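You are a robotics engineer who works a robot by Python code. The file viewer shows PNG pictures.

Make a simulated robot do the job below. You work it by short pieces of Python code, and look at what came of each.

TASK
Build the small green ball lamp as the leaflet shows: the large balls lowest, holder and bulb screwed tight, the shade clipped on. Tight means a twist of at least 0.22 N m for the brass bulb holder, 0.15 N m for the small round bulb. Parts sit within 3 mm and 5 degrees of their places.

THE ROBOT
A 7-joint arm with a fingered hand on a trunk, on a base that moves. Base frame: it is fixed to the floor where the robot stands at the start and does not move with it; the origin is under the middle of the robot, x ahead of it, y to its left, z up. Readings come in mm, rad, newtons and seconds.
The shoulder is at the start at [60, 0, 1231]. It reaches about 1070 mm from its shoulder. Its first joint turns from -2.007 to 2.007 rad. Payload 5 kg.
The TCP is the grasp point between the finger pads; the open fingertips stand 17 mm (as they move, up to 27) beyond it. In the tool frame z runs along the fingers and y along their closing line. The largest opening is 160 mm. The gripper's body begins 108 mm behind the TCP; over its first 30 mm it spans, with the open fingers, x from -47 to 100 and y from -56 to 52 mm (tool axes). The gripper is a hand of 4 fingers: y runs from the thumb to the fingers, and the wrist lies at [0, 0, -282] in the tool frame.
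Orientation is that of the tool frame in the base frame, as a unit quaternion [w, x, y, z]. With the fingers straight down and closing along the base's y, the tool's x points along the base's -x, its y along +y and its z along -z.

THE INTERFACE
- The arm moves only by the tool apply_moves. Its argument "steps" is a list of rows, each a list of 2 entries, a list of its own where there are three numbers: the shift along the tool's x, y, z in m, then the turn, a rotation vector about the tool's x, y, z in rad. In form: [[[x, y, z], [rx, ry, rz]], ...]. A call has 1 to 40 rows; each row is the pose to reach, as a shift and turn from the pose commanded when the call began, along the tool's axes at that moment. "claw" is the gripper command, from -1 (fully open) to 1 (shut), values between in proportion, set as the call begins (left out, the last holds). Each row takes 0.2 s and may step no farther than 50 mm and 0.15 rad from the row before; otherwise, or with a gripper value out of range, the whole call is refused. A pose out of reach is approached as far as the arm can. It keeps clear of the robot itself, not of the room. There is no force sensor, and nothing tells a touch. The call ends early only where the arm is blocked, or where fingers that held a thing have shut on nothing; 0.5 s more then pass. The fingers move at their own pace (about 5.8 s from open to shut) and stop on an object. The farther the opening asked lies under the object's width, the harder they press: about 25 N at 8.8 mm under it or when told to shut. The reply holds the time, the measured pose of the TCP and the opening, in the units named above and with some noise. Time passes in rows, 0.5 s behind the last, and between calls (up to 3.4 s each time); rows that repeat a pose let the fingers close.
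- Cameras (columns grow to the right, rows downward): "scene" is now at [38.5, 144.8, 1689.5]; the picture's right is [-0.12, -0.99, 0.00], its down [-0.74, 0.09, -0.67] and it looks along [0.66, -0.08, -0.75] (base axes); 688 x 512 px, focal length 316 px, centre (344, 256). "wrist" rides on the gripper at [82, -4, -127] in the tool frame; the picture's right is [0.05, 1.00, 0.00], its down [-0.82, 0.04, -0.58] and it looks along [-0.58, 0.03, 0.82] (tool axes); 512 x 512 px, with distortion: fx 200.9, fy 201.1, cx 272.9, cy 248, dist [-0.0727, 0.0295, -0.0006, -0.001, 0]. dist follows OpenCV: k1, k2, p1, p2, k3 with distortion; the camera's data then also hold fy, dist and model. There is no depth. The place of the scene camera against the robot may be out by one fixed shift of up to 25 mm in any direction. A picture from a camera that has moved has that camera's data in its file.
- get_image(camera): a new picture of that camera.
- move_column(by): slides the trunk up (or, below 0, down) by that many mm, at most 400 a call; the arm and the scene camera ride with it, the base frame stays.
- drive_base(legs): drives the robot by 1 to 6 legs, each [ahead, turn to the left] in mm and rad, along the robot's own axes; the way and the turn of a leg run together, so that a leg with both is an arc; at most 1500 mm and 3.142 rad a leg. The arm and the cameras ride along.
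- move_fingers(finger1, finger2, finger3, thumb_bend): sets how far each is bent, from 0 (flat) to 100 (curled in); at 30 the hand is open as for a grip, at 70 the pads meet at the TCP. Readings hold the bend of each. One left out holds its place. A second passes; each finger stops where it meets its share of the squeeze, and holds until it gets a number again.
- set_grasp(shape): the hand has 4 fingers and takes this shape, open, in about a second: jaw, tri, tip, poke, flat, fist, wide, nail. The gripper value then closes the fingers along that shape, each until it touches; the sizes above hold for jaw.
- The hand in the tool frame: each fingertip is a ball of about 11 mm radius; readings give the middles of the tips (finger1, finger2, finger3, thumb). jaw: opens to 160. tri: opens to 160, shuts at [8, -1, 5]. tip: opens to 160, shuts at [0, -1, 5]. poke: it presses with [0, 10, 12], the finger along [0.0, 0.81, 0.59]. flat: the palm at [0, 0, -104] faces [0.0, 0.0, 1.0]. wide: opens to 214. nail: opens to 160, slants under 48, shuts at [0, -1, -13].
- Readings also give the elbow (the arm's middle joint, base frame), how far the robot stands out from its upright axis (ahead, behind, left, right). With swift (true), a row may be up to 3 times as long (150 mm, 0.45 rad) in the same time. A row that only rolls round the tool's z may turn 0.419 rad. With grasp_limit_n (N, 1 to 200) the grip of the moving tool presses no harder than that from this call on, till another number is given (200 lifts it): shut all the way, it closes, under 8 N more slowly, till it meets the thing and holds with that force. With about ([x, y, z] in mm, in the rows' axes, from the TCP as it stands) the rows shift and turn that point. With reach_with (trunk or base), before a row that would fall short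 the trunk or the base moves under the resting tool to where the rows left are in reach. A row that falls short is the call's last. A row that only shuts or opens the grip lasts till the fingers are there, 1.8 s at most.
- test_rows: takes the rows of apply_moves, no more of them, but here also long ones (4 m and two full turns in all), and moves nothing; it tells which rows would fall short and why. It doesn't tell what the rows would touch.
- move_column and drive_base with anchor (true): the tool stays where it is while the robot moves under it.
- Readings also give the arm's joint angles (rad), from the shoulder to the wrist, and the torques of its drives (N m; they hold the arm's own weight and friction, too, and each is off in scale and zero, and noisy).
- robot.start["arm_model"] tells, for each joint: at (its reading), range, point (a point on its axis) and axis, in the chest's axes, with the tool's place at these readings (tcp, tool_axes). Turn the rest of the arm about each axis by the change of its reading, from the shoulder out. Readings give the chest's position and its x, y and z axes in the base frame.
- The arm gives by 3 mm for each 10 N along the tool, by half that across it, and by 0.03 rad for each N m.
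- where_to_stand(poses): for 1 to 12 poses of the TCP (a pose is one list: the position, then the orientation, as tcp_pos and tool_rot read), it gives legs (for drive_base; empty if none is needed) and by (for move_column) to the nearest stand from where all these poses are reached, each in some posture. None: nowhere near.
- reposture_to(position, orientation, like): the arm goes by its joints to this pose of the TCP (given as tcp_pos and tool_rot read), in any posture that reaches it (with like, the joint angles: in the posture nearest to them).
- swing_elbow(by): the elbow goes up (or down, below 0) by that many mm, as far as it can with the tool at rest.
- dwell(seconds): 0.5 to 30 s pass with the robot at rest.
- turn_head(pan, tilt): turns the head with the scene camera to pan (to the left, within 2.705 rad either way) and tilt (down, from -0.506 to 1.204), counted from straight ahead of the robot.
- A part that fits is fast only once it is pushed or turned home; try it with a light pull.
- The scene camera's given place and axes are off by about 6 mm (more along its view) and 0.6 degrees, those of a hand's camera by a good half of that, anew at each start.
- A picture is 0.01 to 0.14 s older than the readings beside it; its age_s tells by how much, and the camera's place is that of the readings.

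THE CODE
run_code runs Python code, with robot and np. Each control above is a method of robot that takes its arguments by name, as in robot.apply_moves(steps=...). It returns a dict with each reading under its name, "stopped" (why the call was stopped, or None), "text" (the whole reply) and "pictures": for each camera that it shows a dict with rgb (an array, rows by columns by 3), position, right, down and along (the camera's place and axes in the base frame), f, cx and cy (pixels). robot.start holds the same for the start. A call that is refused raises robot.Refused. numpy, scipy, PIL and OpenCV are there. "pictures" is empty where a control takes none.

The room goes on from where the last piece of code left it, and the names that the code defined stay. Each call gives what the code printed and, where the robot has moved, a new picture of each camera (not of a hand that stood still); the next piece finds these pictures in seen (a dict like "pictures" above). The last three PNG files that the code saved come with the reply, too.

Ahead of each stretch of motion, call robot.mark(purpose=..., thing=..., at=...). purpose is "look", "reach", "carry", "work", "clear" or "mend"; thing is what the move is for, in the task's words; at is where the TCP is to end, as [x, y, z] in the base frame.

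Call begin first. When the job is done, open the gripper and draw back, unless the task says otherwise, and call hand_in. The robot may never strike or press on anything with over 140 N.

Request:
begin()

```text
The code runs in /workdir/runs/start0.
t: 0.0
tcp_pos: [412.0, -314.2, 1185.0]
tool_rot: [0.0, 0.0, 1.0, 0.0]
finger_gap: 159.9
shape: jaw
bend: [30.0, 30.0, 30.0, 30.0]
fingertips: [[30.0, 90.4, 7.6], [-0.1, 89.7, 7.3], [-29.6, 89.8, 6.4], [0.6, -91.7, 4.2]]
joint angles: [1.396, 0.213, 0.75, 1.869, -0.532, 1.319, -2.527]
joint torques: [-0.51, -9.74, 2.72, -10.46, -0.08, 0.22, -0.03]
elbow: [106.4, -105.0, 1605.0]
trunk travel left (down, up): [-840.0, 150.0]
robot x, y, heading: [2.0, -1.8, -0.0]
stands out: [478.0, 302.0, 345.0, 422.0]
chest position: [0.3, 0.1, 1230.6]
chest axes: [[1.0, 0.0, 0.0], [0.0, 1.0, 0.0], [0.0, 0.0, 1.0]]
head pan, tilt: [-0.119, 0.841]
at 0 s; pictures: scene, wrist
```

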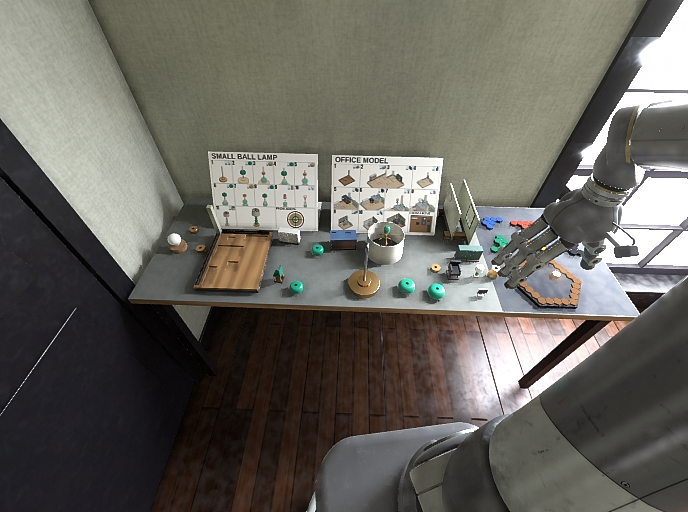

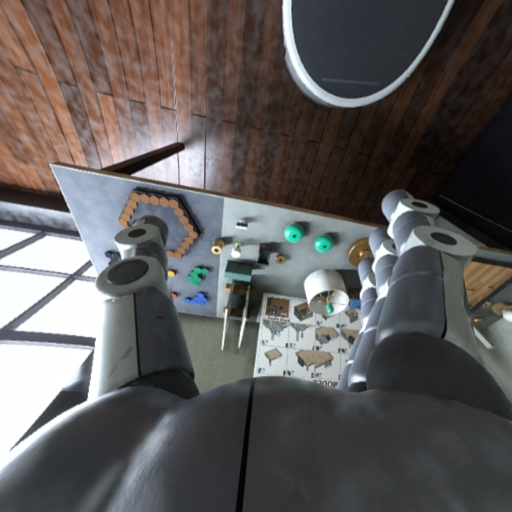

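```python
import numpy as np, cv2
from PIL import Image
s=robot.start
print(s.keys())
print({k:v for k,v in s.items() if k not in('pictures','text')})
P=s['pictures']
for k,v in P.items(): print(k,{a:b for a,b in v.items() if a!='rgb'})
def crop(p,box,sc,name):
    im=Image.fromarray(np.asarray(p['rgb']).astype(np.uint8)).crop(box)
    im=im.resize((int(im.width*sc),int(im.height*sc)),Image.BICUBIC); im.save(name)
crop(P['scene'],(195,140,335,245),8,'a.png')
crop(P['scene'],(150,190,370,315),6,'b.png')
crop(P['scene'],(330,190,550,315),6,'c.png')
```

```text
dict_keys(['stopped', 'text', 't', 'tcp_pos', 'tool_rot', 'finger_gap', 'shape', 'bend', 'fingertips', 'joint angles', 'joint torques', 'elbow', 'trunk travel left (down, up)', 'robot x, y, heading', 'stands out', 'chest position', 'chest axes', 'head pan, tilt', 'pictures', 'arm_model'])
{'stopped': None, 't': 0.0, 'tcp_pos': [412.0, -314.2, 1185.0], 'tool_rot': [0.0, 0.0, 1.0, 0.0], 'finger_gap': 159.9, 'shape': 'jaw', 'bend': [30.0, 30.0, 30.0, 30.0], 'fingertips': [[30.0, 90.4, 7.6], [-0.1, 89.7, 7.3], [-29.6, 89.8, 6.4], [0.6, -91.7, 4.2]], 'joint angles': [1.396, 0.213, 0.75, 1.869, -0.532, 1.319, -2.527], 'joint torques': [-0.51, -9.74, 2.72, -10.46, -0.08, 0.22, -0.03], 'elbow': [106.4, -105.0, 1605.0], 'trunk travel left (down, up)': [-840.0, 150.0], 'robot x, y, heading': [2.0, -1.8, -0.0], 'stands out': [478.0, 302.0, 345.0, 422.0], 'chest position': [0.3, 0.1, 1230.6], 'chest axes': [[1.0, 0.0, 0.0], [0.0, 1.0, 0.0], [0.0, 0.0, 1.0]], 'head pan, tilt': [-0.119, 0.841], 'arm_model': {'at': [1.39609, 0.21328, 0.75049, 1.86995, -0.53215, 1.32034, -2.52671], 'range': [[-1.95477, 1.95477], [-0.31416, 2.70526], [-2.56563, 2.56563], [0.03491, 2.56563], [-2.86234, 2.86234], [-2.86234, 2.86234], [-3.00197, 3.00197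]], 'point': [[60.0, 0.0, -99.9], [60.0, 0.0, 0.1], [64.2, -24.1, 113.5], [105.7, -103.7, 372.1], [210.6, -181.1, 352.4], [411.0, -314.2, 235.8], [411.0, -314.2, 165.8]], 'axis': [[0.0, 0.0, -1.0], [0.9848, 0.1738, 0.0], [0.0368, -0.2084, 0.9773], [0.6043, 0.7835, 0.1444], [0.7497, -0.4979, -0.4359], [0.7075, 0.4989, -0.5005], [-0.0002, -0.0005, -1.0]], 'slides': [False, False, False, False, False, False, False], 'tcp': [411.0, -314.3, -45.9], 'tool_axes': [[-1.0, 0.0004, 0.0002], [0.0004, 1.0, -0.0005], [-0.0002, -0.0005, -1.0]]}}
scene {'position': array([  38.5,  144.8, 1689.5]), 'right': array([-0.118, -0.993,  0.   ]), 'down': array([-0.7408,  0.088 , -0.666 ]), 'along': array([ 0.6613, -0.0785, -0.746 ]), 'f': 316.0, 'cx': 344.0, 'cy': 256.0, 'age_s': 0.028}
wrist {'position': array([ 328.5, -319.1, 1312.8]), 'right': array([-5.200e-02,  9.987e-01,  8.000e-04]), 'down': array([0.8161, 0.042 , 0.5764]), 'along': array([ 0.5755,  0.0306, -0.8172]), 'f': 200.9, 'cx': 272.9, 'cy': 248.0, 'fy': 201.1, 'dist': array([-0.0727,  0.0295, -0.0006, -0.001 ,  0.    ]), 'model': 'radial', 'age_s': 0.035}
at 0 s; pictures: a.png, b.png, c.png
```

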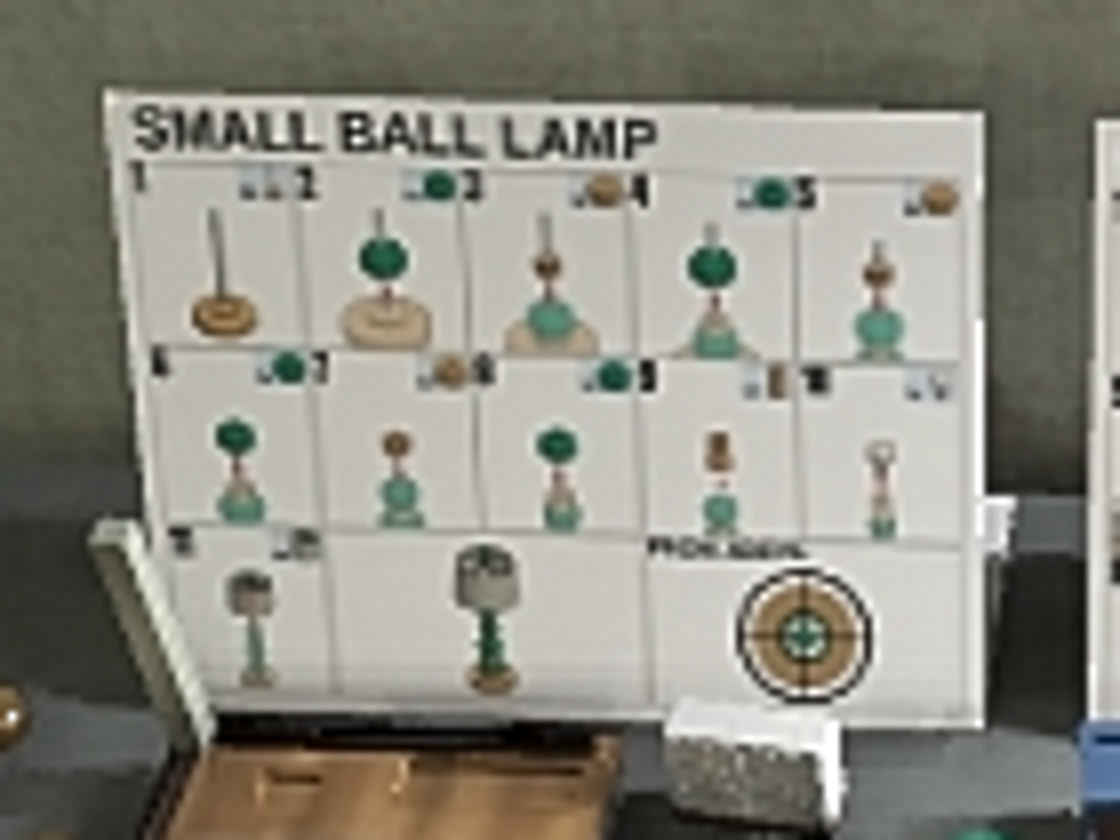

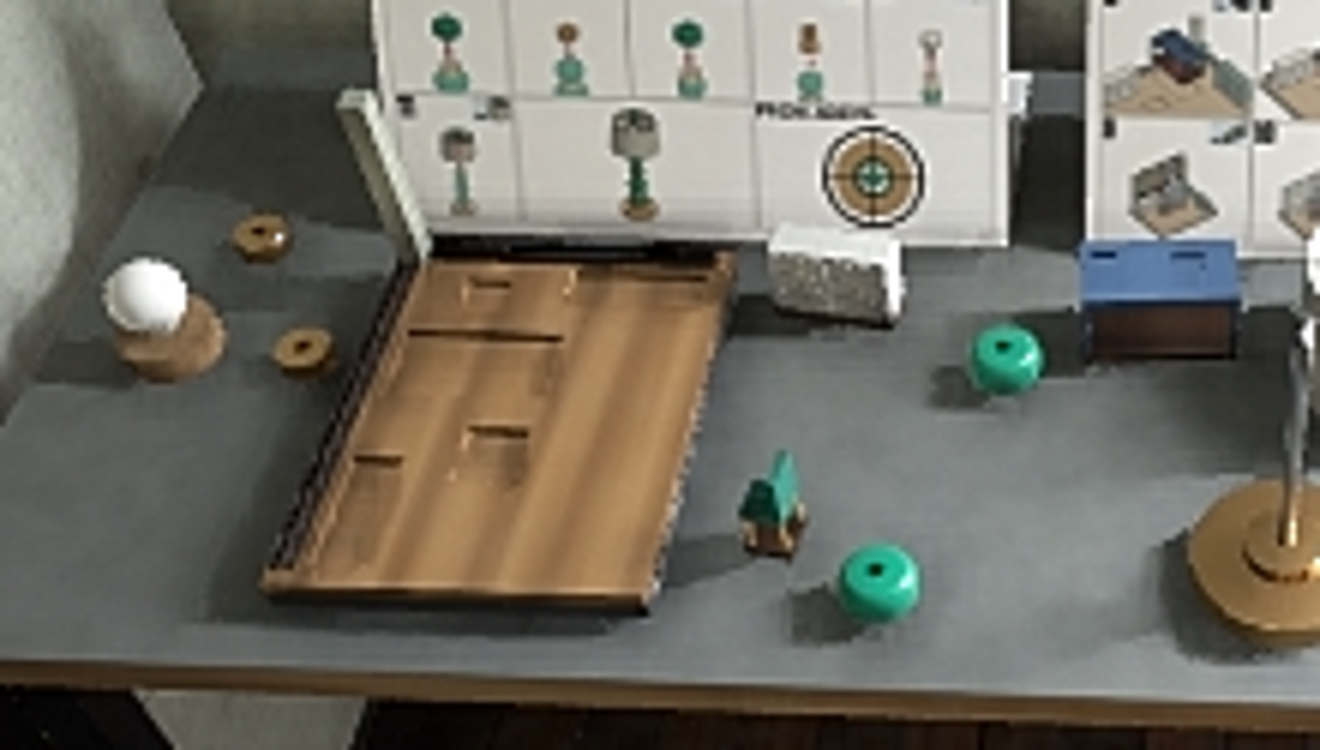

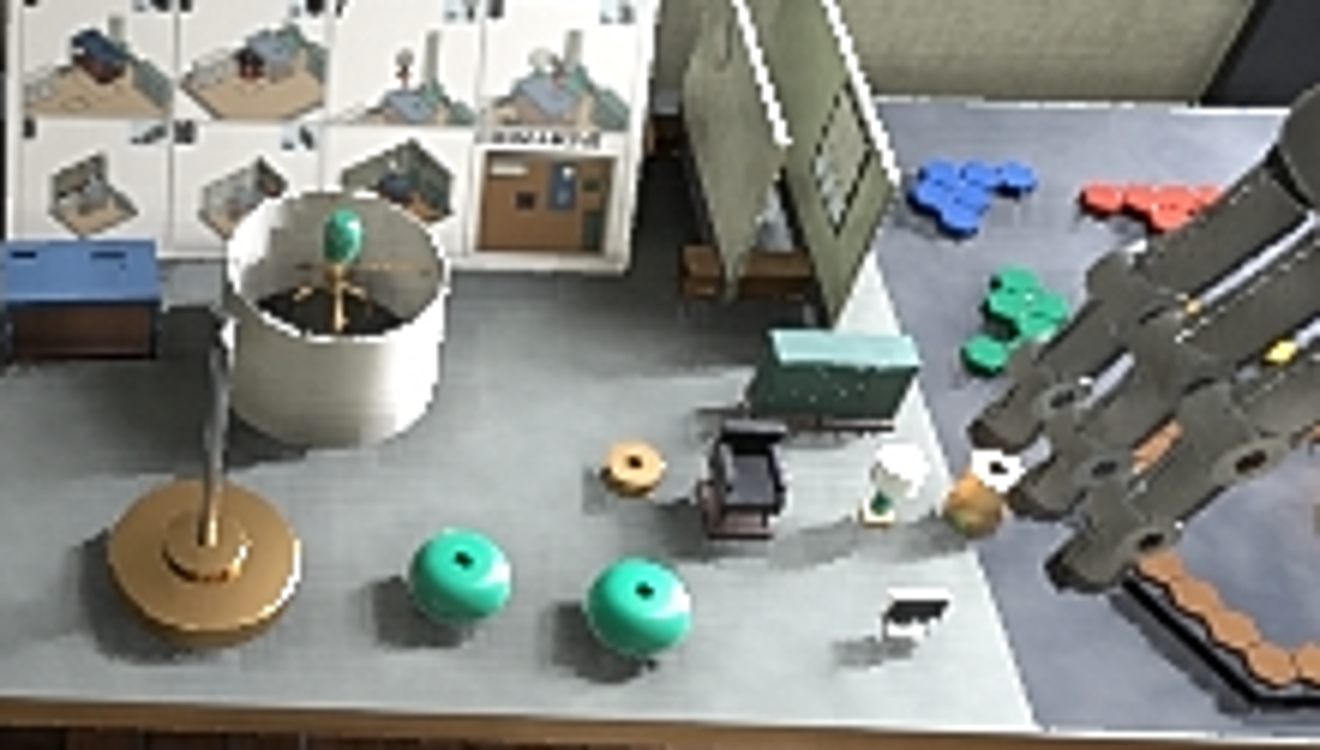

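```python
def grab(cam,n=6):
    ps=[robot.get_image(camera=cam) for _ in range(n)]
    p=dict(ps[-1]['pictures'][cam])
    p['rgb']=np.mean([np.asarray(q['pictures'][cam]['rgb'],float) for q in ps],0)
    for k in('position','right','down','along'): p[k]=np.mean([q['pictures'][cam][k] for q in ps],0)
    return p
r=robot.get_image(camera='scene'); print(r['text'], r.keys())
S0=grab('scene');W0=grab('wrist')
crop(W0,(190,200,390,340),6,'a.png')
crop(S0,(195,140,335,245),8,'b.png')
crop(S0,(330,200,520,315),7,'c.png')
```

```text
taken dict_keys(['stopped', 'text', 'taken', 'pictures'])
at 0 s; pictures: a.png, b.png, c.png
```

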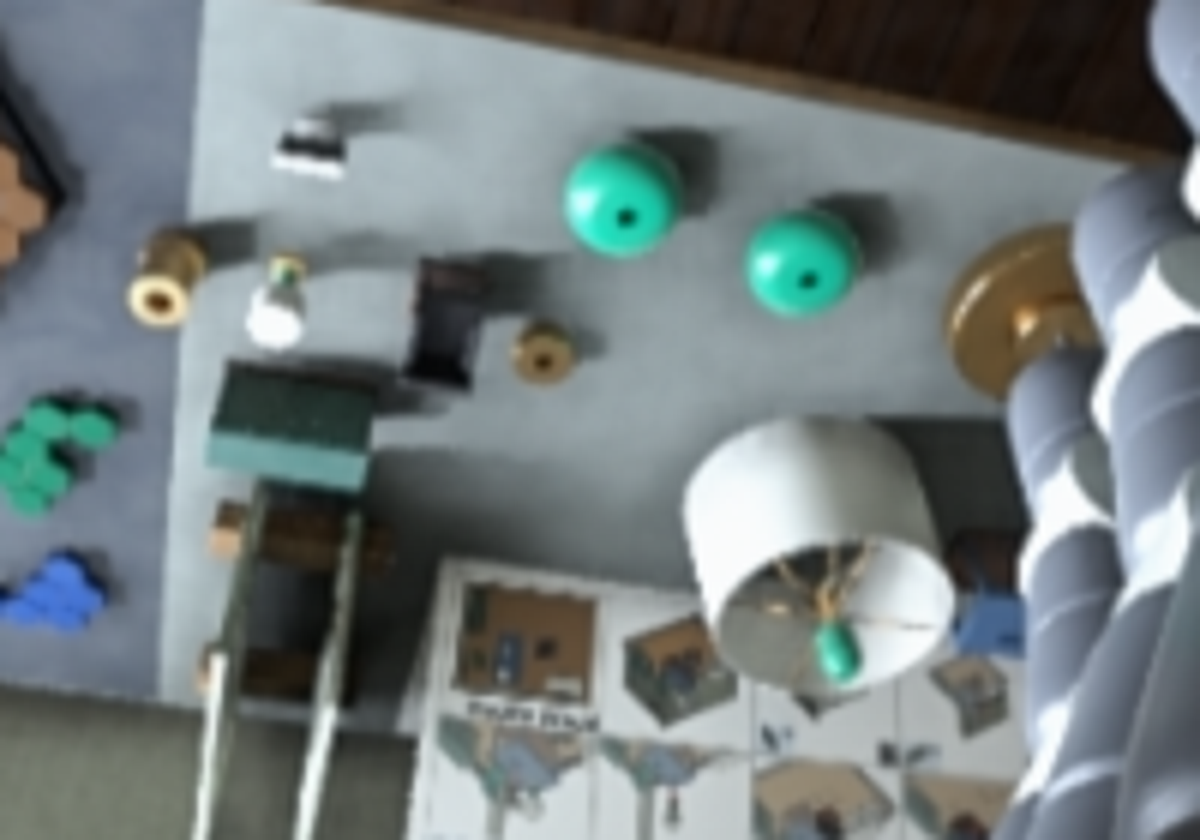

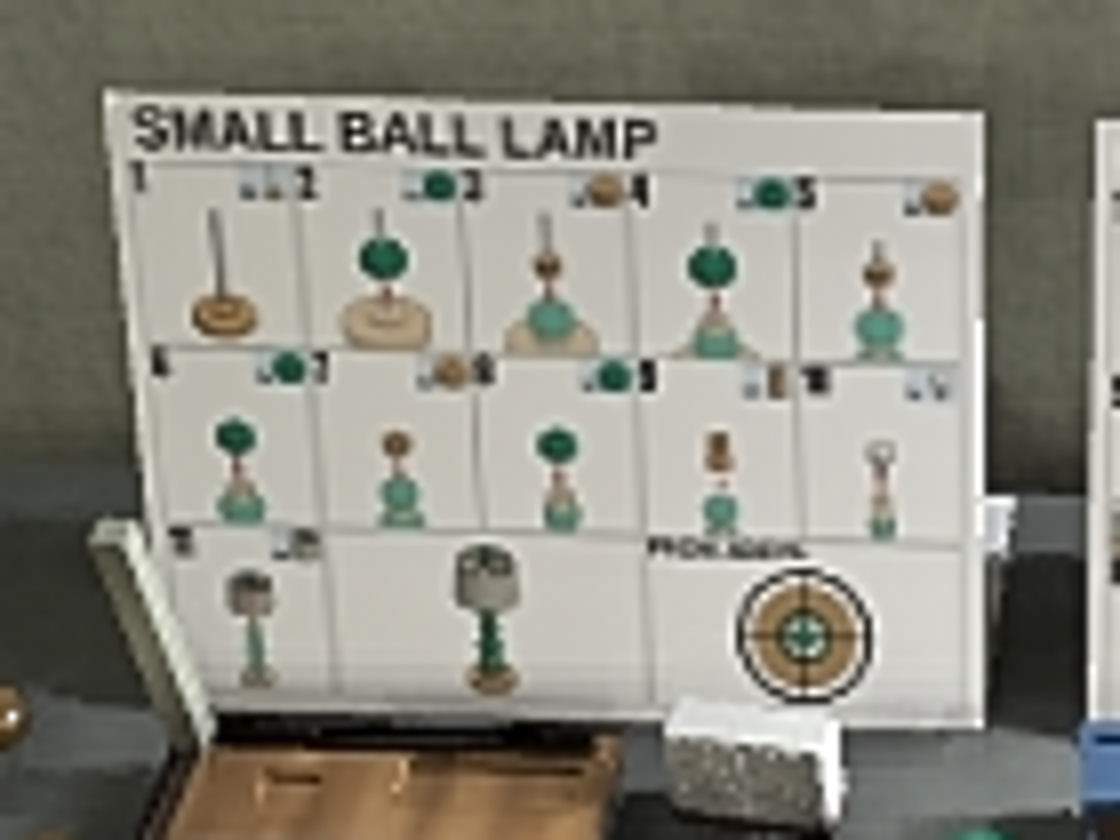

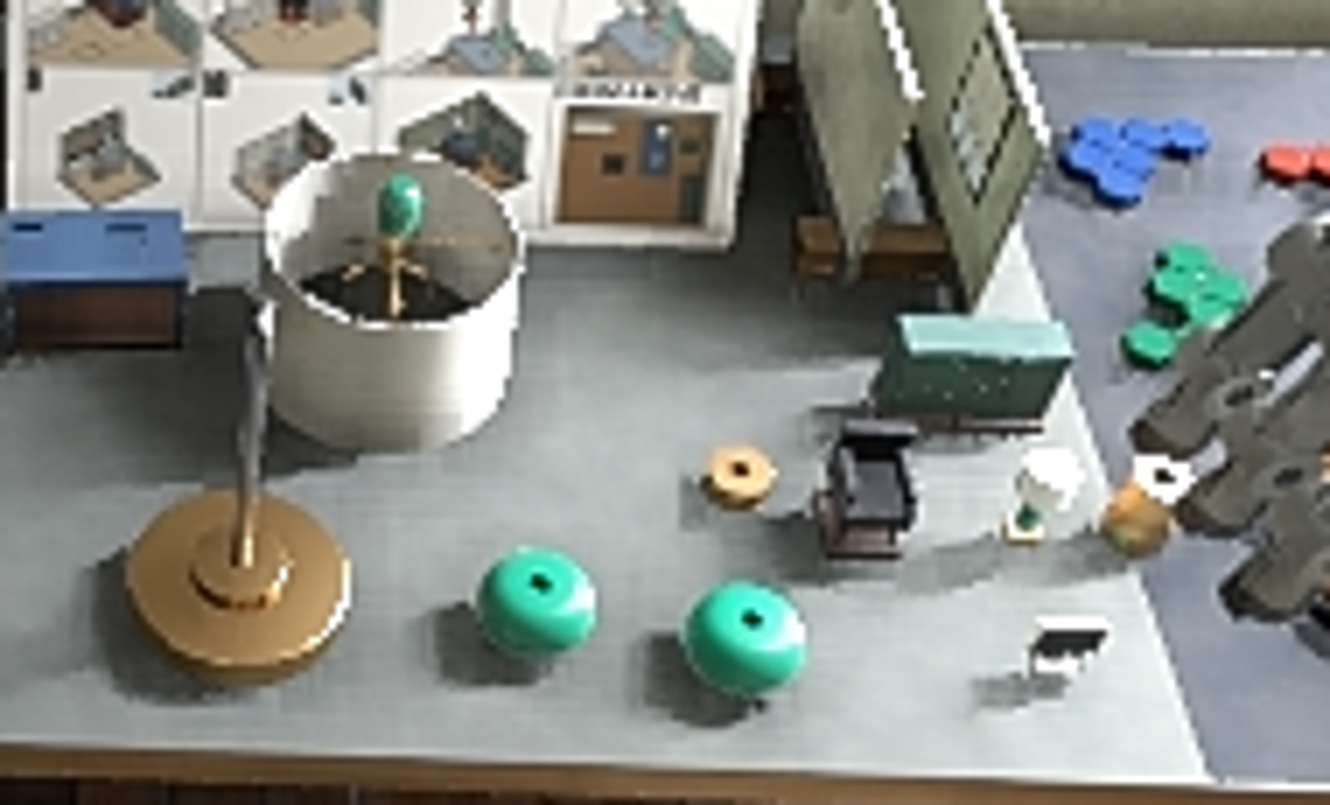

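```python
from scipy.spatial.transform import Rotation as Rot
from scipy.optimize import least_squares
np.set_printoptions(precision=3,suppress=True,linewidth=150)
def Kof(p): return np.array([[p['f'],0,p['cx']],[0,p.get('fy',p['f']),p['cy']],[0,0,1.]])
def Rof(p): return np.array([p['right'],p['down'],p['along']]).T
def ray(p,u,v):
    d=np.asarray(p.get('dist',np.zeros(5)),float)
    xy=cv2.undistortPointsIter(np.array([[[u,v]]],float),Kof(p),d,None,None,(3,100,1e-9))[0,0]
    w=Rof(p)@np.array([xy[0],xy[1],1]);return np.array(p['position'],float),w/np.linalg.norm(w)
def proj(p,X):
    X=np.atleast_2d(np.asarray(X,float)); c=(X-p['position'])@Rof(p)
    d=np.asarray(p.get('dist',np.zeros(5)),float)
    return cv2.projectPoints(c.reshape(-1,1,3),np.zeros(3),np.zeros(3),Kof(p),d)[0].reshape(-1,2)
def tri(*rs):
    A=np.zeros((3,3));b=np.zeros(3)
    for o,d in rs:
        M=np.eye(3)-np.outer(d,d);A+=M;b+=M@o
    X=np.linalg.solve(A,b)
    return X,[round(float(np.linalg.norm(np.cross(X-o,d))),1) for o,d in rs]
def onz(p,u,v,z):
    o,d=ray(p,u,v);return o+d*(z-o[2])/d[2]
def uc(x,y,box,sc): return (box[0]+x/sc-.5,box[1]+y/sc-.5)
bs=(330,200);bw=(190,200)
for n,a,b in [('L1hole',(541,582),(808,279)),('L2hole',(752,619),(626,217)),('L1c',(536,602),(803,264)),('L2c',(744,638),(622,199)),('sp',(739,468),(543,361)),('holder',(1164,476),(158,301)),('finial',(400,205),(838,652)),('greenhex',(1150,342),(94,428))]:
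    print(n,tri(ray(S0,*uc(*a,bs,7)),ray(W0,*uc(*b,bw,6))))
```

```text
L1hole (array([ 662.63 , -146.656,  818.043]), [0.8, 0.8])
L2hole (array([ 629.653, -242.49 ,  818.571]), [0.3, 0.3])
L1c (array([ 662.461, -146.168,  803.278]), [0.0, 0.0])
L2c (array([ 630.564, -242.822,  800.908]), [0.1, 0.1])
sp (array([ 736.34 , -274.294,  799.52 ]), [0.9, 0.9])
holder (array([ 680.563, -468.957,  833.564]), [0.1, 0.1])
finial (array([ 852.279, -107.766,  897.837]), [1.1, 1.1])
greenhex (array([ 797.288, -526.563,  800.356]), [0.4, 0.4])
at 0 s; pictures: none, as the robot has not moved
```

```python
ZT=780
bb=(150,190)
for n,a,z in [('S1 hole',(877,570),812),('S2 hole',(1003,346),812),('spA',(259,232),795),('spB',(303,346),795),('bulb',(146,297),850),('bulbstand',(172,336),795),('chair',(772,520),800),('floorFR',(648,612),780),('floorFL',(265,595),780),('floorBL',(415,262),790),('wall top',(355,97),900)]:
    print(n,onz(S0,*uc(*a,bb,6),z))
for n,a,z in [('rodfoot',(241,562),808),('basec',(238,578),797),('baseL',(125,578),797),('baseR',(352,578),797),('edge',(200,752),780),('edge',(1000,775),780),('shade bottom front',(392,450),780),('shadeL',(265,235),880),('shadeR',(526,240),880),('L1l',(476,602),801),('L1r',(597,602),801)]:
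    print(n,onz(S0,*uc(*a,bs,7),z))
for a in [(130,299),(638,316),(186,204)]: print(onz(S0,*a,780))
for z in (940,960,980,1000,1020): print(onz(S0,*uc(258,302,bs,7),z))
def tool(r):
    q=r['tool_rot'];return np.array(r['tcp_pos'],float),Rot.from_quat([q[1],q[2],q[3],q[0]]).as_matrix()
def show(p,box,sc,name,pts=(),lines=(),gamma=1):
    a=np.clip(np.asarray(p['rgb'],float),0,255); a=255*(a/255)**gamma
    im=Image.fromarray(a.astype(np.uint8)).crop(box)
    im=np.array(im.resize((int(im.width*sc),int(im.height*sc)),Image.BICUBIC))
    f=lambda uv:(int(round((uv[0]+.5-box[0])*sc)),int(round((uv[1]+.5-box[1])*sc)))
    if len(pts):
        for uv in proj(p,pts): cv2.drawMarker(im,f(uv),(255,0,0),cv2.MARKER_CROSS,10,1)
    for L in lines:
        cv2.polylines(im,[np.array([f(uv) for uv in proj(p,L)],np.int32)],False,(255,0,255),1)
    Image.fromarray(im).save(name)
p0,R0=tool(s)
tips=p0+np.array(s['fingertips'])@R0.T
show(S0,(470,160,660,310),6,'a.png',tips)
show(W0,(0,0,512,512),2,'b.png',tips)
```

```text
S1 hole [705.319 233.326 812.   ]
S2 hole [873.574 150.75  812.   ]
spA [1057.572  651.433  795.   ]
spB [943.327 601.71  795.   ]
bulb [942.455 678.521 850.   ]
bulbstand [962.62  688.135 795.   ]
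chair [758.904 295.954 800.   ]
floorFR [714.822 369.958 780.   ]
floorFL [753.798 594.618 780.   ]
floorBL [1020.172  543.06   790.   ]
wall top [1062.308  555.338  900.   ]
rodfoot [700.732  -4.122 808.   ]
basec [699.17   -2.864 797.   ]
baseL [705.887  53.662 797.   ]
baseR [692.394 -59.89  797.   ]
edge [610.474  29.121 780.   ]
edge [ 552.607 -348.668  780.   ]
shade bottom front [ 787.124 -101.828  780.   ]
shadeL [858.041 -38.852 880.   ]
shadeR [ 838.217 -173.88   880.   ]
L1l [ 667.534 -117.299  801.   ]
L1r [ 660.437 -177.016  801.   ]
[734.688 803.53  780.   ]
[ 466.802 -882.709  780.   ]
[1242.111  721.478  780.   ]
[752.935 -14.398 940.   ]
[733.871 -10.15  960.   ]
[714.807  -5.902 980.   ]
[ 695.742   -1.654 1000.   ]
[ 676.678    2.595 1020.   ]
at 0 s; pictures: a.png, b.png
```

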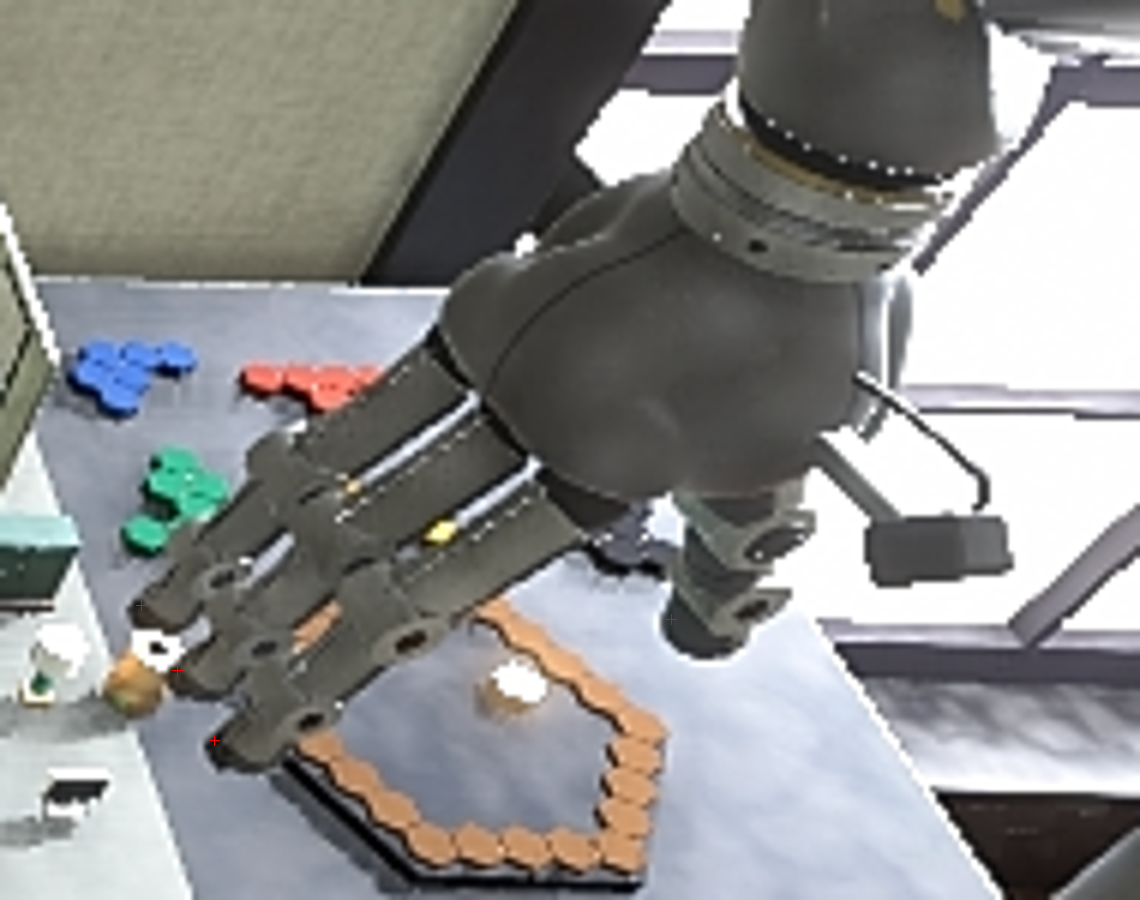

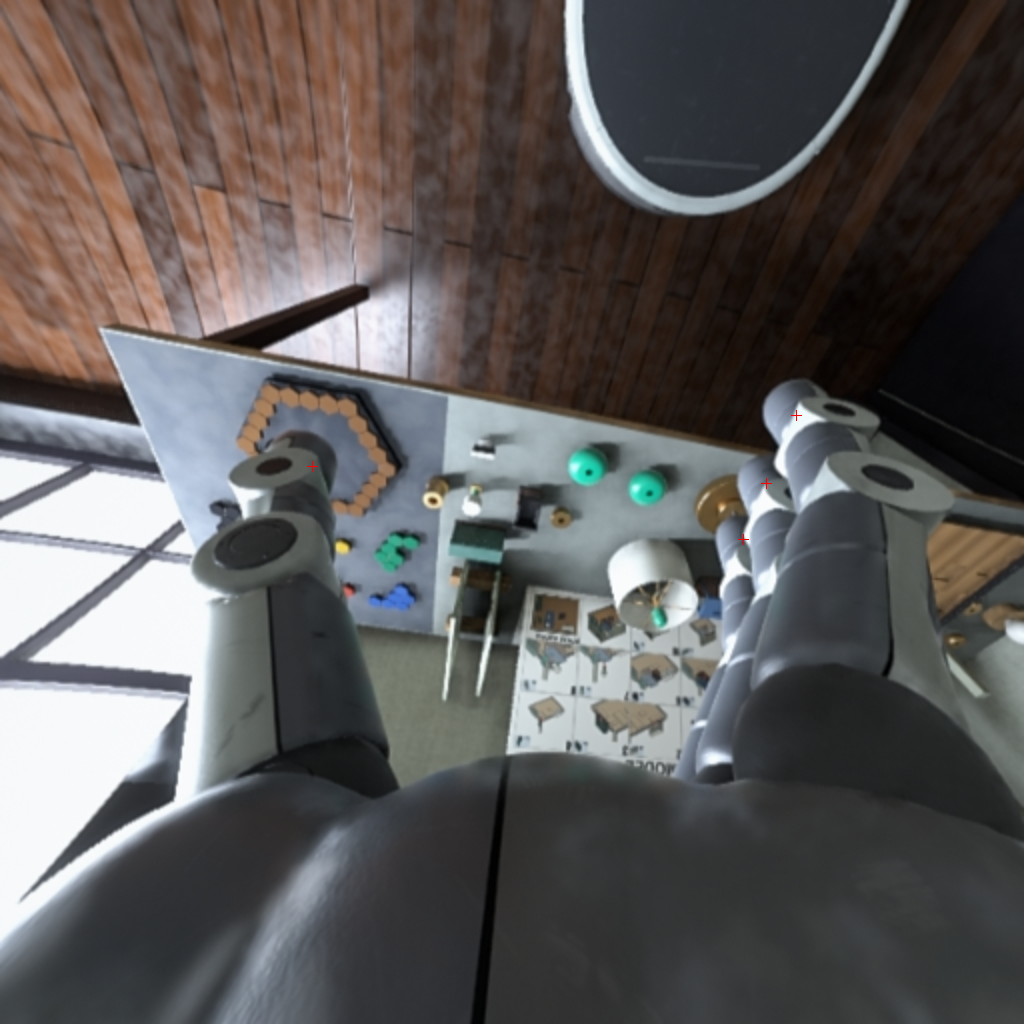

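```python
AM=s['arm_model'];QA=np.array(AM['at']);QR=np.array(AM['range']);PT=np.array(AM['point']);AX=np.array(AM['axis']);AX/=np.linalg.norm(AX,axis=1)[:,None]
def fk(q,full=False):
    R=np.eye(3);t=np.zeros(3);pts=[];axs=[]
    for i in range(7):
        pts.append(R@PT[i]+t);axs.append(R@AX[i])
        Ri=Rot.from_rotvec(AX[i]*(q[i]-QA[i])).as_matrix()
        t=R@(PT[i]-Ri@PT[i])+t;R=R@Ri
    p=R@np.array(AM['tcp'])+t;Rt=R@np.array(AM['tool_axes']).T
    return (p,Rt,np.array(pts),np.array(axs)) if full else (p,Rt)
RD=np.diag([-1.,1,-1])
def ori(yaw,tilt=0):
    # fingers lean toward azimuth yaw (deg) by tilt (deg); camera on the near, low side
    return Rot.from_euler('z',yaw,degrees=True).as_matrix()@Rot.from_euler('y',-tilt,degrees=True).as_matrix()@RD
def quat(R):
    q=Rot.from_matrix(R).as_quat();return [float(q[3]),float(q[0]),float(q[1]),float(q[2])]
print(ori(0,32))
print(fk(np.zeros(7),True))
poses=[[662,-146,815]+quat(ori(-50,32)),[700,-4,1040]+quat(ori(-35,32)),[700,-4,840]+quat(ori(-35,32)),[1058,651,805]+quat(ori(10,20)),[960,688,845]+quat(ori(20)),[680,-469,830]+quat(ori(-40)),[700,-4,1230]+quat(ori(0)),[852,-108,910]+quat(ori(0))]
print(robot.where_to_stand(poses=poses))
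for z in (200,300,400): print(onz(W0,350,106,z),onz(W0,285,50,z))
for z in (900,1000,1100): print(onz(S0,345,437,z),onz(S0,465,423,z),onz(S0,318,470,z))
# wall foot points
for uv in [(215,372),(200,340),(213,308),(152,510)]: print(onz(S0,*uv,0))
show(S0,(60,60,330,400),3.5,'a.png',gamma=.6)
```

```text
[[-0.848  0.     0.53 ]
 [ 0.     1.     0.   ]
 [-0.53   0.    -0.848]]
(array([  59.969,   -0.17 , 1061.778]), array([[-0., -1., -0.],
       [ 1., -0., -0.],
       [ 0., -0.,  1.]]), array([[ 60.   ,   0.   , -99.9  ],
       [ 60.   ,   0.   ,   0.1  ],
       [ 59.906,  -0.052, 116.109],
       [ 99.491,  -0.013, 386.969],
       [ 59.927,  -0.118, 512.737],
       [ 59.976,  -0.116, 780.078],
       [ 59.991,  -0.095, 850.078]]), array([[ 0.   ,  0.   , -1.   ],
       [ 0.   ,  1.   ,  0.   ],
       [-0.   ,  0.   ,  1.   ],
       [-0.   ,  1.   ,  0.   ],
       [-0.   , -0.   ,  1.   ],
       [-0.   ,  0.866,  0.5  ],
       [-0.   , -0.   ,  1.   ]]))
{'stopped': None, 'text': 'legs: None\nby: None', 'legs': None, 'by': None, 'pictures': {}}
[290.058  38.598 200.   ] [ 117.925 -278.545  200.   ]
[293.513   6.454 300.   ] [ 136.848 -282.19   300.   ]
[296.967 -25.69  400.   ] [ 155.771 -285.834  400.   ]
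[204.181 122.926 900.   ] [ 200.013 -151.612  900.   ] [150.18  186.218 900.   ]
[ 183.196  125.697 1000.   ] [ 179.555 -114.068 1000.   ] [ 136.035  180.972 1000.   ]
[ 162.21   128.468 1100.   ] [ 159.097  -76.524 1100.   ] [ 121.889  175.726 1100.   ]
[784.814 757.456   0.   ]
[986.907 872.186   0.   ]
[1200.214  831.259    0.   ]
[219.858 930.098   0.   ]
at 0 s; pictures: scene, wrist, a.png
```

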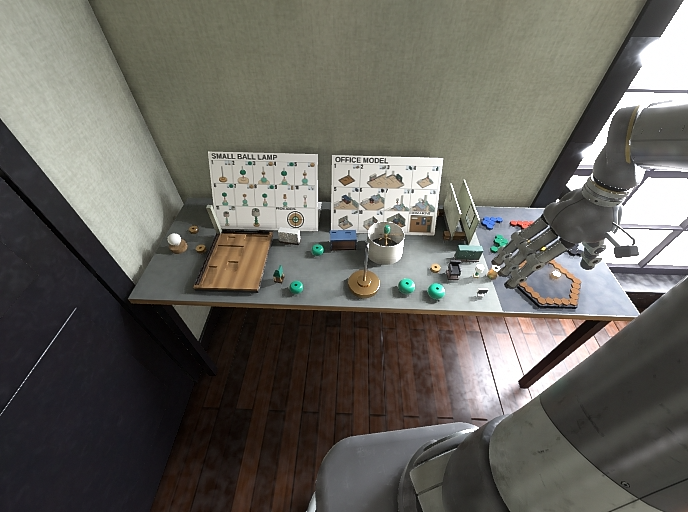

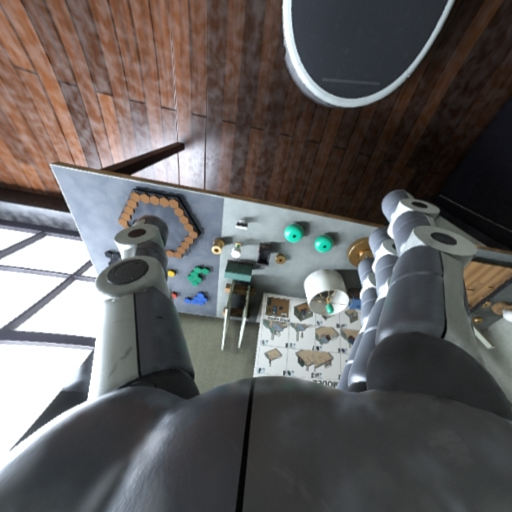

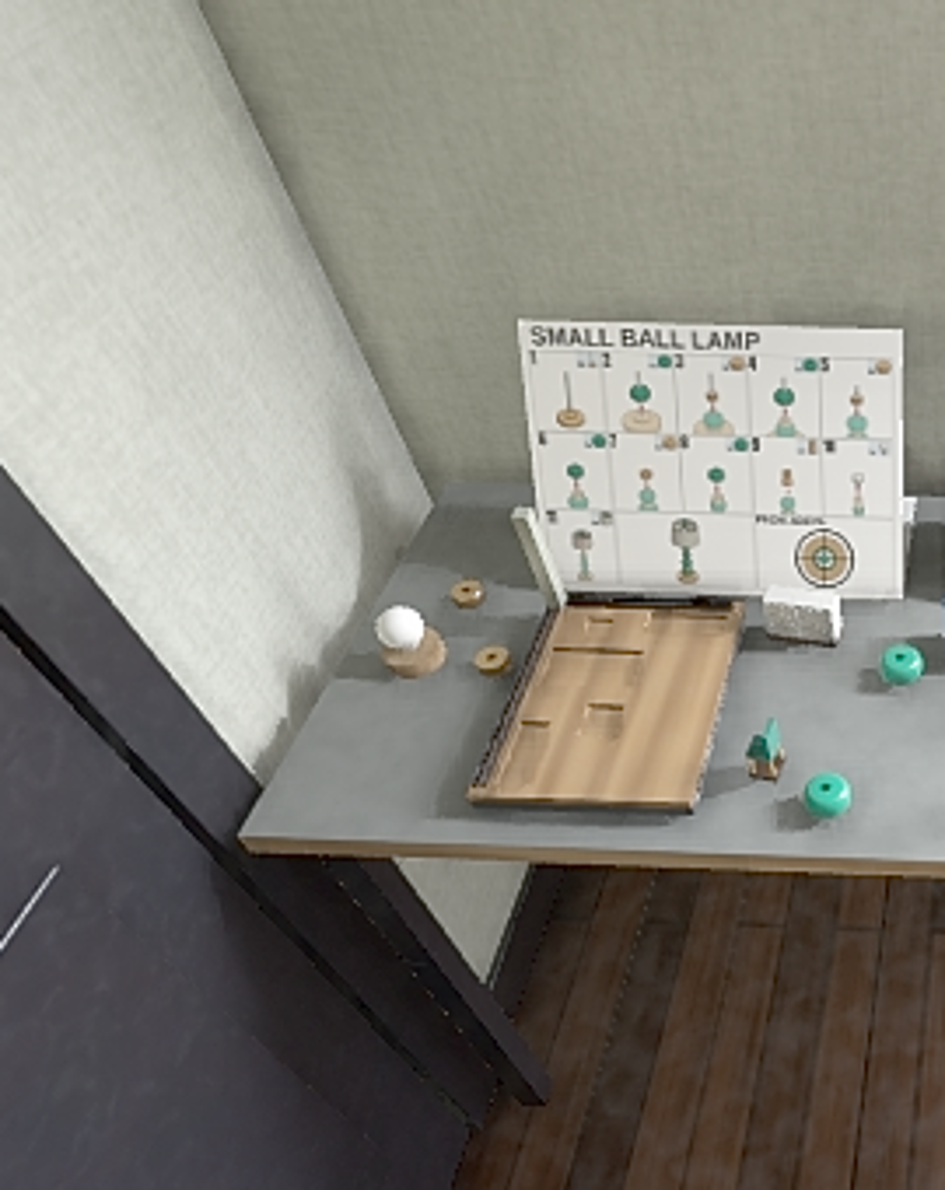

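```python
def ik(p,R,chest,q0,w=1e-2):
    cx,cy,cz,h=chest;Rc=Rot.from_euler('z',h).as_matrix()
    pl=Rc.T@(np.array(p,float)-[cx,cy,cz]);Rl=Rc.T@R
    def f(q):
        a,B=fk(q);return np.r_[(a-pl)/100,Rot.from_matrix(B@Rl.T).as_rotvec()*3,w*(q-q0)]
    o=least_squares(f,np.clip(q0,QR[:,0]+1e-3,QR[:,1]-1e-3),bounds=(QR[:,0],QR[:,1]))
    return o.x,np.linalg.norm(o.fun[:6])*100
for sub in ([0,1,2,5,6,7],[0,1,2,3,4,6,7],[3,4],[4,5],[0,1,2,3,5,6,7]):
    print(sub,robot.where_to_stand(poses=[poses[i] for i in sub])['text'])
```

```text
[0, 1, 2, 5, 6, 7] legs: [[0.0, -0.464], [167.7, 0.0], [0.0, 0.464]]
by: 0.0
[0, 1, 2, 3, 4, 6, 7] legs: [[0.0, 0.785], [530.3, 0.0], [0.0, -0.785]]
by: 0.0
[3, 4] legs: [[0.0, 0.785], [530.3, 0.0], [0.0, -0.785]]
by: 0.0
[4, 5] legs: [[0.0, 0.244], [618.5, 0.0], [0.0, -0.244]]
by: 0.0
[0, 1, 2, 3, 5, 6, 7] legs: None
by: None
at 0 s; pictures: scene, wrist
```

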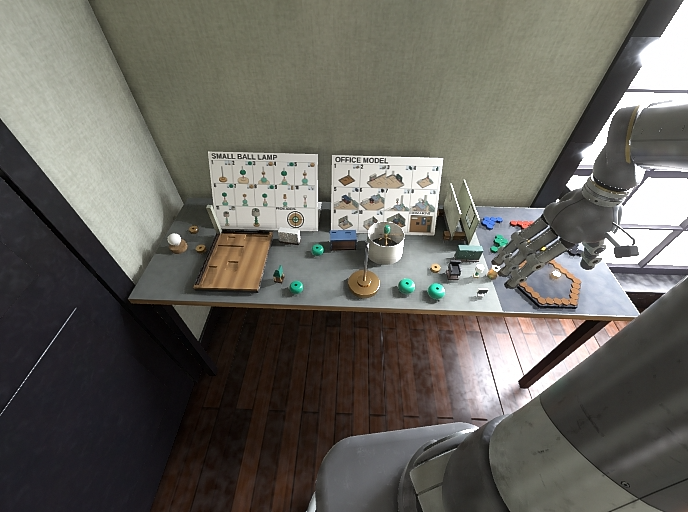

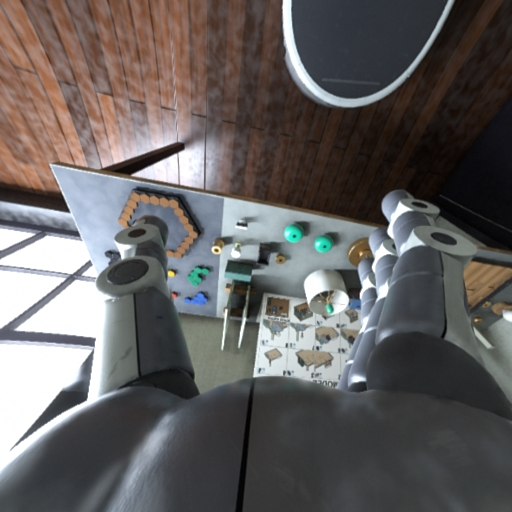

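```python
CP=np.array([412.0,-314.2,1185.0]);CR=RD.copy()
def row(p,R,cp=None,cr=None):
    cp=CP if cp is None else cp; cr=CR if cr is None else cr
    return [list(map(float,cr.T@(np.array(p,float)-cp)/1000)),list(map(float,Rot.from_matrix(cr.T@R).as_rotvec()))]
off=np.array([350,210,0])
for n,p,R in [('holder',[680,-469,830],ori(0)),('bulb',[960,688,845],ori(20)),('bulbup',[960,688,1000],ori(20)),('spA',[1058,651,805],ori(20,30)),('lamp low',[700,-4,840],ori(25,32)),('lamp hi',[700,-4,1050],ori(25,32)),('lamp v',[700,-4,1050],ori(0)),('lamp vv',[700,-4,1280],ori(0)),('L1',[662,-146,815],ori(20,32)),('S1',[705,233,815],ori(60,25))]:
    print(n,robot.test_rows(steps=[row([450,-200,1100],RD),row(np.array(p)-off,R)])['text'])
```

```text
holder every row is in reach
fingertips at the last pose, as now bent (base frame): [[299.0, -589.0, 823.0], [329.0, -589.0, 823.0], [359.0, -589.0, 823.0], [329.0, -771.0, 826.0]]
bulb every row is in reach
fingertips at the last pose, as now bent (base frame): [[550.0, 552.0, 838.0], [579.0, 562.0, 838.0], [607.0, 572.0, 838.0], [641.0, 391.0, 841.0]]
bulbup every row is in reach
fingertips at the last pose, as now bent (base frame): [[550.0, 552.0, 993.0], [579.0, 562.0, 993.0], [607.0, 573.0, 993.0], [641.0, 391.0, 996.0]]
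spA every row is in reach
fingertips at the last pose, as now bent (base frame): [[655.0, 517.0, 784.0], [680.0, 526.0, 799.0], [704.0, 535.0, 814.0], [741.0, 355.0, 801.0]]
lamp low every row is in reach
fingertips at the last pose, as now bent (base frame): [[291.0, -142.0, 818.0], [314.0, -131.0, 834.0], [337.0, -120.0, 850.0], [390.0, -297.0, 837.0]]
lamp hi would fall short: row 2 (row 2: the arm would meet the robot's body; short by 29.0 mm and 0.175 rad; another posture of the arm reaches the last pose; with reach_with the robot looks for a place from which the rows are in reach)
fingertips at the last pose, as now bent (base frame): [[291.0, -142.0, 1028.0], [314.0, -131.0, 1044.0], [337.0, -120.0, 1060.0], [390.0, -297.0, 1047.0]]
lamp v every row is in reach
fingertips at the last pose, as now bent (base frame): [[319.0, -124.0, 1043.0], [349.0, -124.0, 1043.0], [379.0, -124.0, 1043.0], [349.0, -306.0, 1046.0]]
lamp vv every row is in reach
fingertips at the last pose, as now bent (base frame): [[319.0, -124.0, 1273.0], [349.0, -124.0, 1273.0], [379.0, -124.0, 1273.0], [349.0, -306.0, 1276.0]]
L1 would fall short: row 2 (row 2: joint 1, 7 at its end (1 is at the shoulder); short by 7.0 mm and 0.017 rad; another posture of the arm reaches the last pose; with reach_with the robot looks for a place from which the rows are in reach)
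fingertips at the last pose, as now bent (base frame): [[260.0, -279.0, 793.0], [284.0, -270.0, 809.0], [308.0, -262.0, 825.0], [344.0, -442.0, 812.0]]
S1 would fall short: row 2 (row 2: joint 4 at its end (1 is at the shoulder); short by 118.0 mm and 0.349 rad; the last pose is in reach with the trunk moved by 50.0 mm; with reach_with the robot looks for a place from which the rows are in reach)
fingertips at the last pose, as now bent (base frame): [[264.0, 47.0, 796.0], [278.0, 70.0, 809.0], [291.0, 94.0, 821.0], [435.0, -22.0, 811.0]]
at 0 s; pictures: scene, wrist
```

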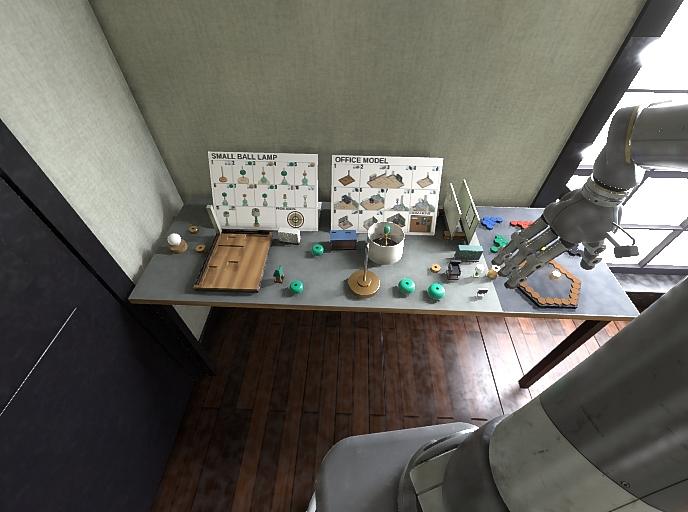

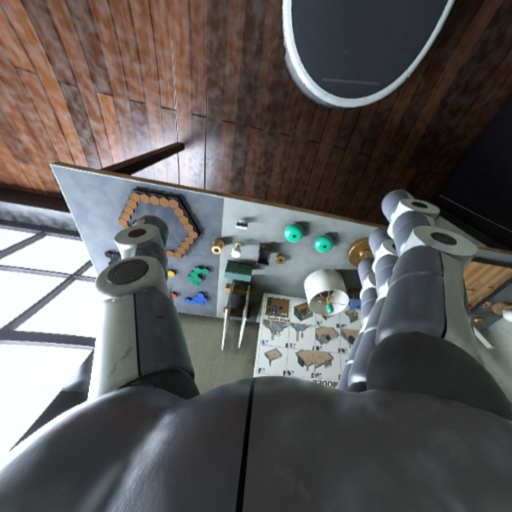

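```python
CH=(0,0,1230.6,0)
def ikpath(way,q0,chest,n=8,p0=None,R0=None):
    p0=CP if p0 is None else p0;R0=CR if R0 is None else R0
    q=np.array(q0,float);out=[]
    for p,R in way:
        p=np.array(p,float);rv=Rot.from_matrix(R0.T@R).as_rotvec()
        for a in np.linspace(0,1,n+1)[1:]:
            q,e=ik(p0+a*(p-p0),R0@Rot.from_rotvec(a*rv).as_matrix(),chest,q)
        out.append((q.copy(),round(e,1),fk(q,True)[2][3].round()));p0,R0=p,R
    return out
for yaw in (-60,-30,0,25,45,60):
    way=[([630,-242,815],ori(yaw,32)),([700,-4,1050],ori(yaw,32)),([700,-4,840],ori(yaw,32)),([736,-274,805],ori(yaw,32))]
    print(yaw,robot.test_rows(steps=[row(*w) for w in way])['text'].split('\n')[0])
    for o in ikpath(way,QA,CH): print('   ',o)
for n,a,b in [('chair back top',(876,432),(440,378)),('chair foot FL',(828,555),(484,262)),('chair foot FR',(902,555),(422,260)),('minilamp top',(1050,466),(275,326)),('minilamp foot',(1024,528),(287,266)),('cab TL',(903,318),(360,490)),('cab TFL',(900,352),(368,455)),('cab TFR',(1074,358),(210,432)),('monitor',(1072,622),(310,172))]:
    print(n,tri(ray(S0,*uc(*a,bs,7)),ray(W0,*uc(*b,bw,6))))
```

```text
-60 every row is in reach
    (array([-0.238,  1.096, -0.555,  1.831, -0.399, -0.004, -0.089]), np.float64(0.0), array([414.,  65., 147.]))
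    (array([-0.611,  0.694, -0.535,  1.67 , -0.521,  0.805, -0.294]), np.float64(0.0), array([296., 140., 276.]))
    (array([-0.581,  1.097, -0.494,  1.606, -0.412,  0.475, -0.018]), np.float64(0.0), array([371., 182., 146.]))
    (array([-0.024,  1.202, -0.387,  1.406, -0.475,  0.293, -0.286]), np.float64(0.0), array([434.,  -6., 105.]))
-30 every row is in reach
    (array([ 0.171,  0.962, -0.216,  1.949, -0.017, -0.35 , -1.097]), np.float64(0.0), array([393., -66., 190.]))
    (array([-0.695,  0.61 , -0.698,  1.897,  0.001,  0.355, -1.037]), np.float64(0.0), array([266., 138., 300.]))
    (array([-0.54 ,  1.016, -0.49 ,  1.833,  0.196, -0.038, -0.878]), np.float64(0.0), array([367., 163., 174.]))
    (array([ 0.225,  1.106, -0.167,  1.556, -0.169, -0.067, -1.101]), np.float64(0.0), array([413., -88., 139.]))
0 every row is in reach
    (array([ 0.801,  0.995,  0.321,  1.905, -0.333, -0.226, -1.798]), np.float64(0.0), array([ 309., -239.,  179.]))
    (array([ 0.031,  0.453,  0.027,  1.98 , -0.087,  0.175, -1.584]), np.float64(0.0), array([265.,  -5., 331.]))
    (array([ 0.002,  0.904, -0.007,  1.915,  0.035, -0.272, -1.473]), np.float64(0.0), array([388.,  -1., 208.]))
    (array([ 0.765,  1.167,  0.4  ,  1.509, -0.52 ,  0.057, -1.771]), np.float64(0.0), array([ 338., -245.,  119.]))
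25 every row is in reach
    (array([ 1.158,  1.186,  0.69 ,  1.753, -0.576,  0.206, -2.453]), np.float64(0.0), array([ 231., -329.,  117.]))
    (array([ 0.709,  0.603,  0.717,  1.919, -0.344,  0.318, -2.029]), np.float64(0.0), array([ 262., -139.,  302.]))
    (array([ 0.475,  0.983,  0.412,  1.854, -0.322, -0.1  , -1.942]), np.float64(0.0), array([ 371., -142.,  185.]))
    (array([ 1.013,  1.364,  0.751,  1.323, -0.623,  0.472, -2.56 ]), np.float64(0.0), array([ 286., -312.,   51.]))
45 every row is in reach
    (array([ 1.216,  1.309,  0.815,  1.575, -0.631,  0.587, -2.982]), np.float64(0.0), array([ 219., -347.,   74.]))
    (array([ 0.9  ,  0.793,  0.947,  1.793, -0.462,  0.58 , -2.482]), np.float64(0.0), array([ 267., -208.,  255.]))
    (array([ 0.733,  1.139,  0.69 ,  1.729, -0.527,  0.231, -2.426]), np.float64(0.0), array([ 347., -225.,  134.]))
    (array([ 1.068,  1.574,  1.043,  1.077, -0.972,  0.936, -3.002]), np.float64(0.0), array([ 276., -322.,  -21.]))
60 would fall short: row 1, 4 (row 1: joint 7 at its end (1 is at the shoulder); short by 13.0 mm and 0.035 rad; another posture of the arm reaches the last pose; with reach_with the robot looks for a place from which the rows are in reach)
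    (array([ 1.385,  1.745,  1.349,  1.463, -1.57 ,  1.208, -3.002]), np.float64(10.6), array([ 168., -366.,  -76.]))
    (array([ 1.076,  1.458,  1.604,  1.664, -1.55 ,  1.291, -2.45 ]), np.float64(0.0), array([ 277., -319.,   45.]))
    (array([ 1.052,  1.731,  1.369,  1.599, -1.707,  1.043, -2.455]), np.float64(0.0), array([ 282., -311.,  -69.]))
    (array([ 1.145,  1.762,  1.399,  1.14 , -1.571,  1.195, -3.002]), np.float64(44.4), array([ 252., -329.,  -80.]))
chair back top (array([ 715.513, -329.093,  843.879]), [1.5, 1.5])
chair foot FL (array([ 684.728, -308.756,  784.49 ]), [2.0, 2.0])
chair foot FR (array([ 675.176, -341.149,  795.396]), [0.2, 0.2])
minilamp top (array([ 689.066, -411.021,  839.06 ]), [0.2, 0.2])
minilamp foot (array([ 686.13 , -411.723,  791.744]), [0.7, 0.7])
cab TL (array([ 790.444, -370.052,  846.893]), [0.4, 0.4])
cab TFL (array([ 776.843, -366.75 ,  834.709]), [0.2, 0.2])
cab TFR (array([ 750.738, -446.431,  849.092]), [0.6, 0.6])
monitor (array([ 608.287, -392.913,  823.24 ]), [1.7, 1.7])
at 0 s; pictures: scene, wrist
```

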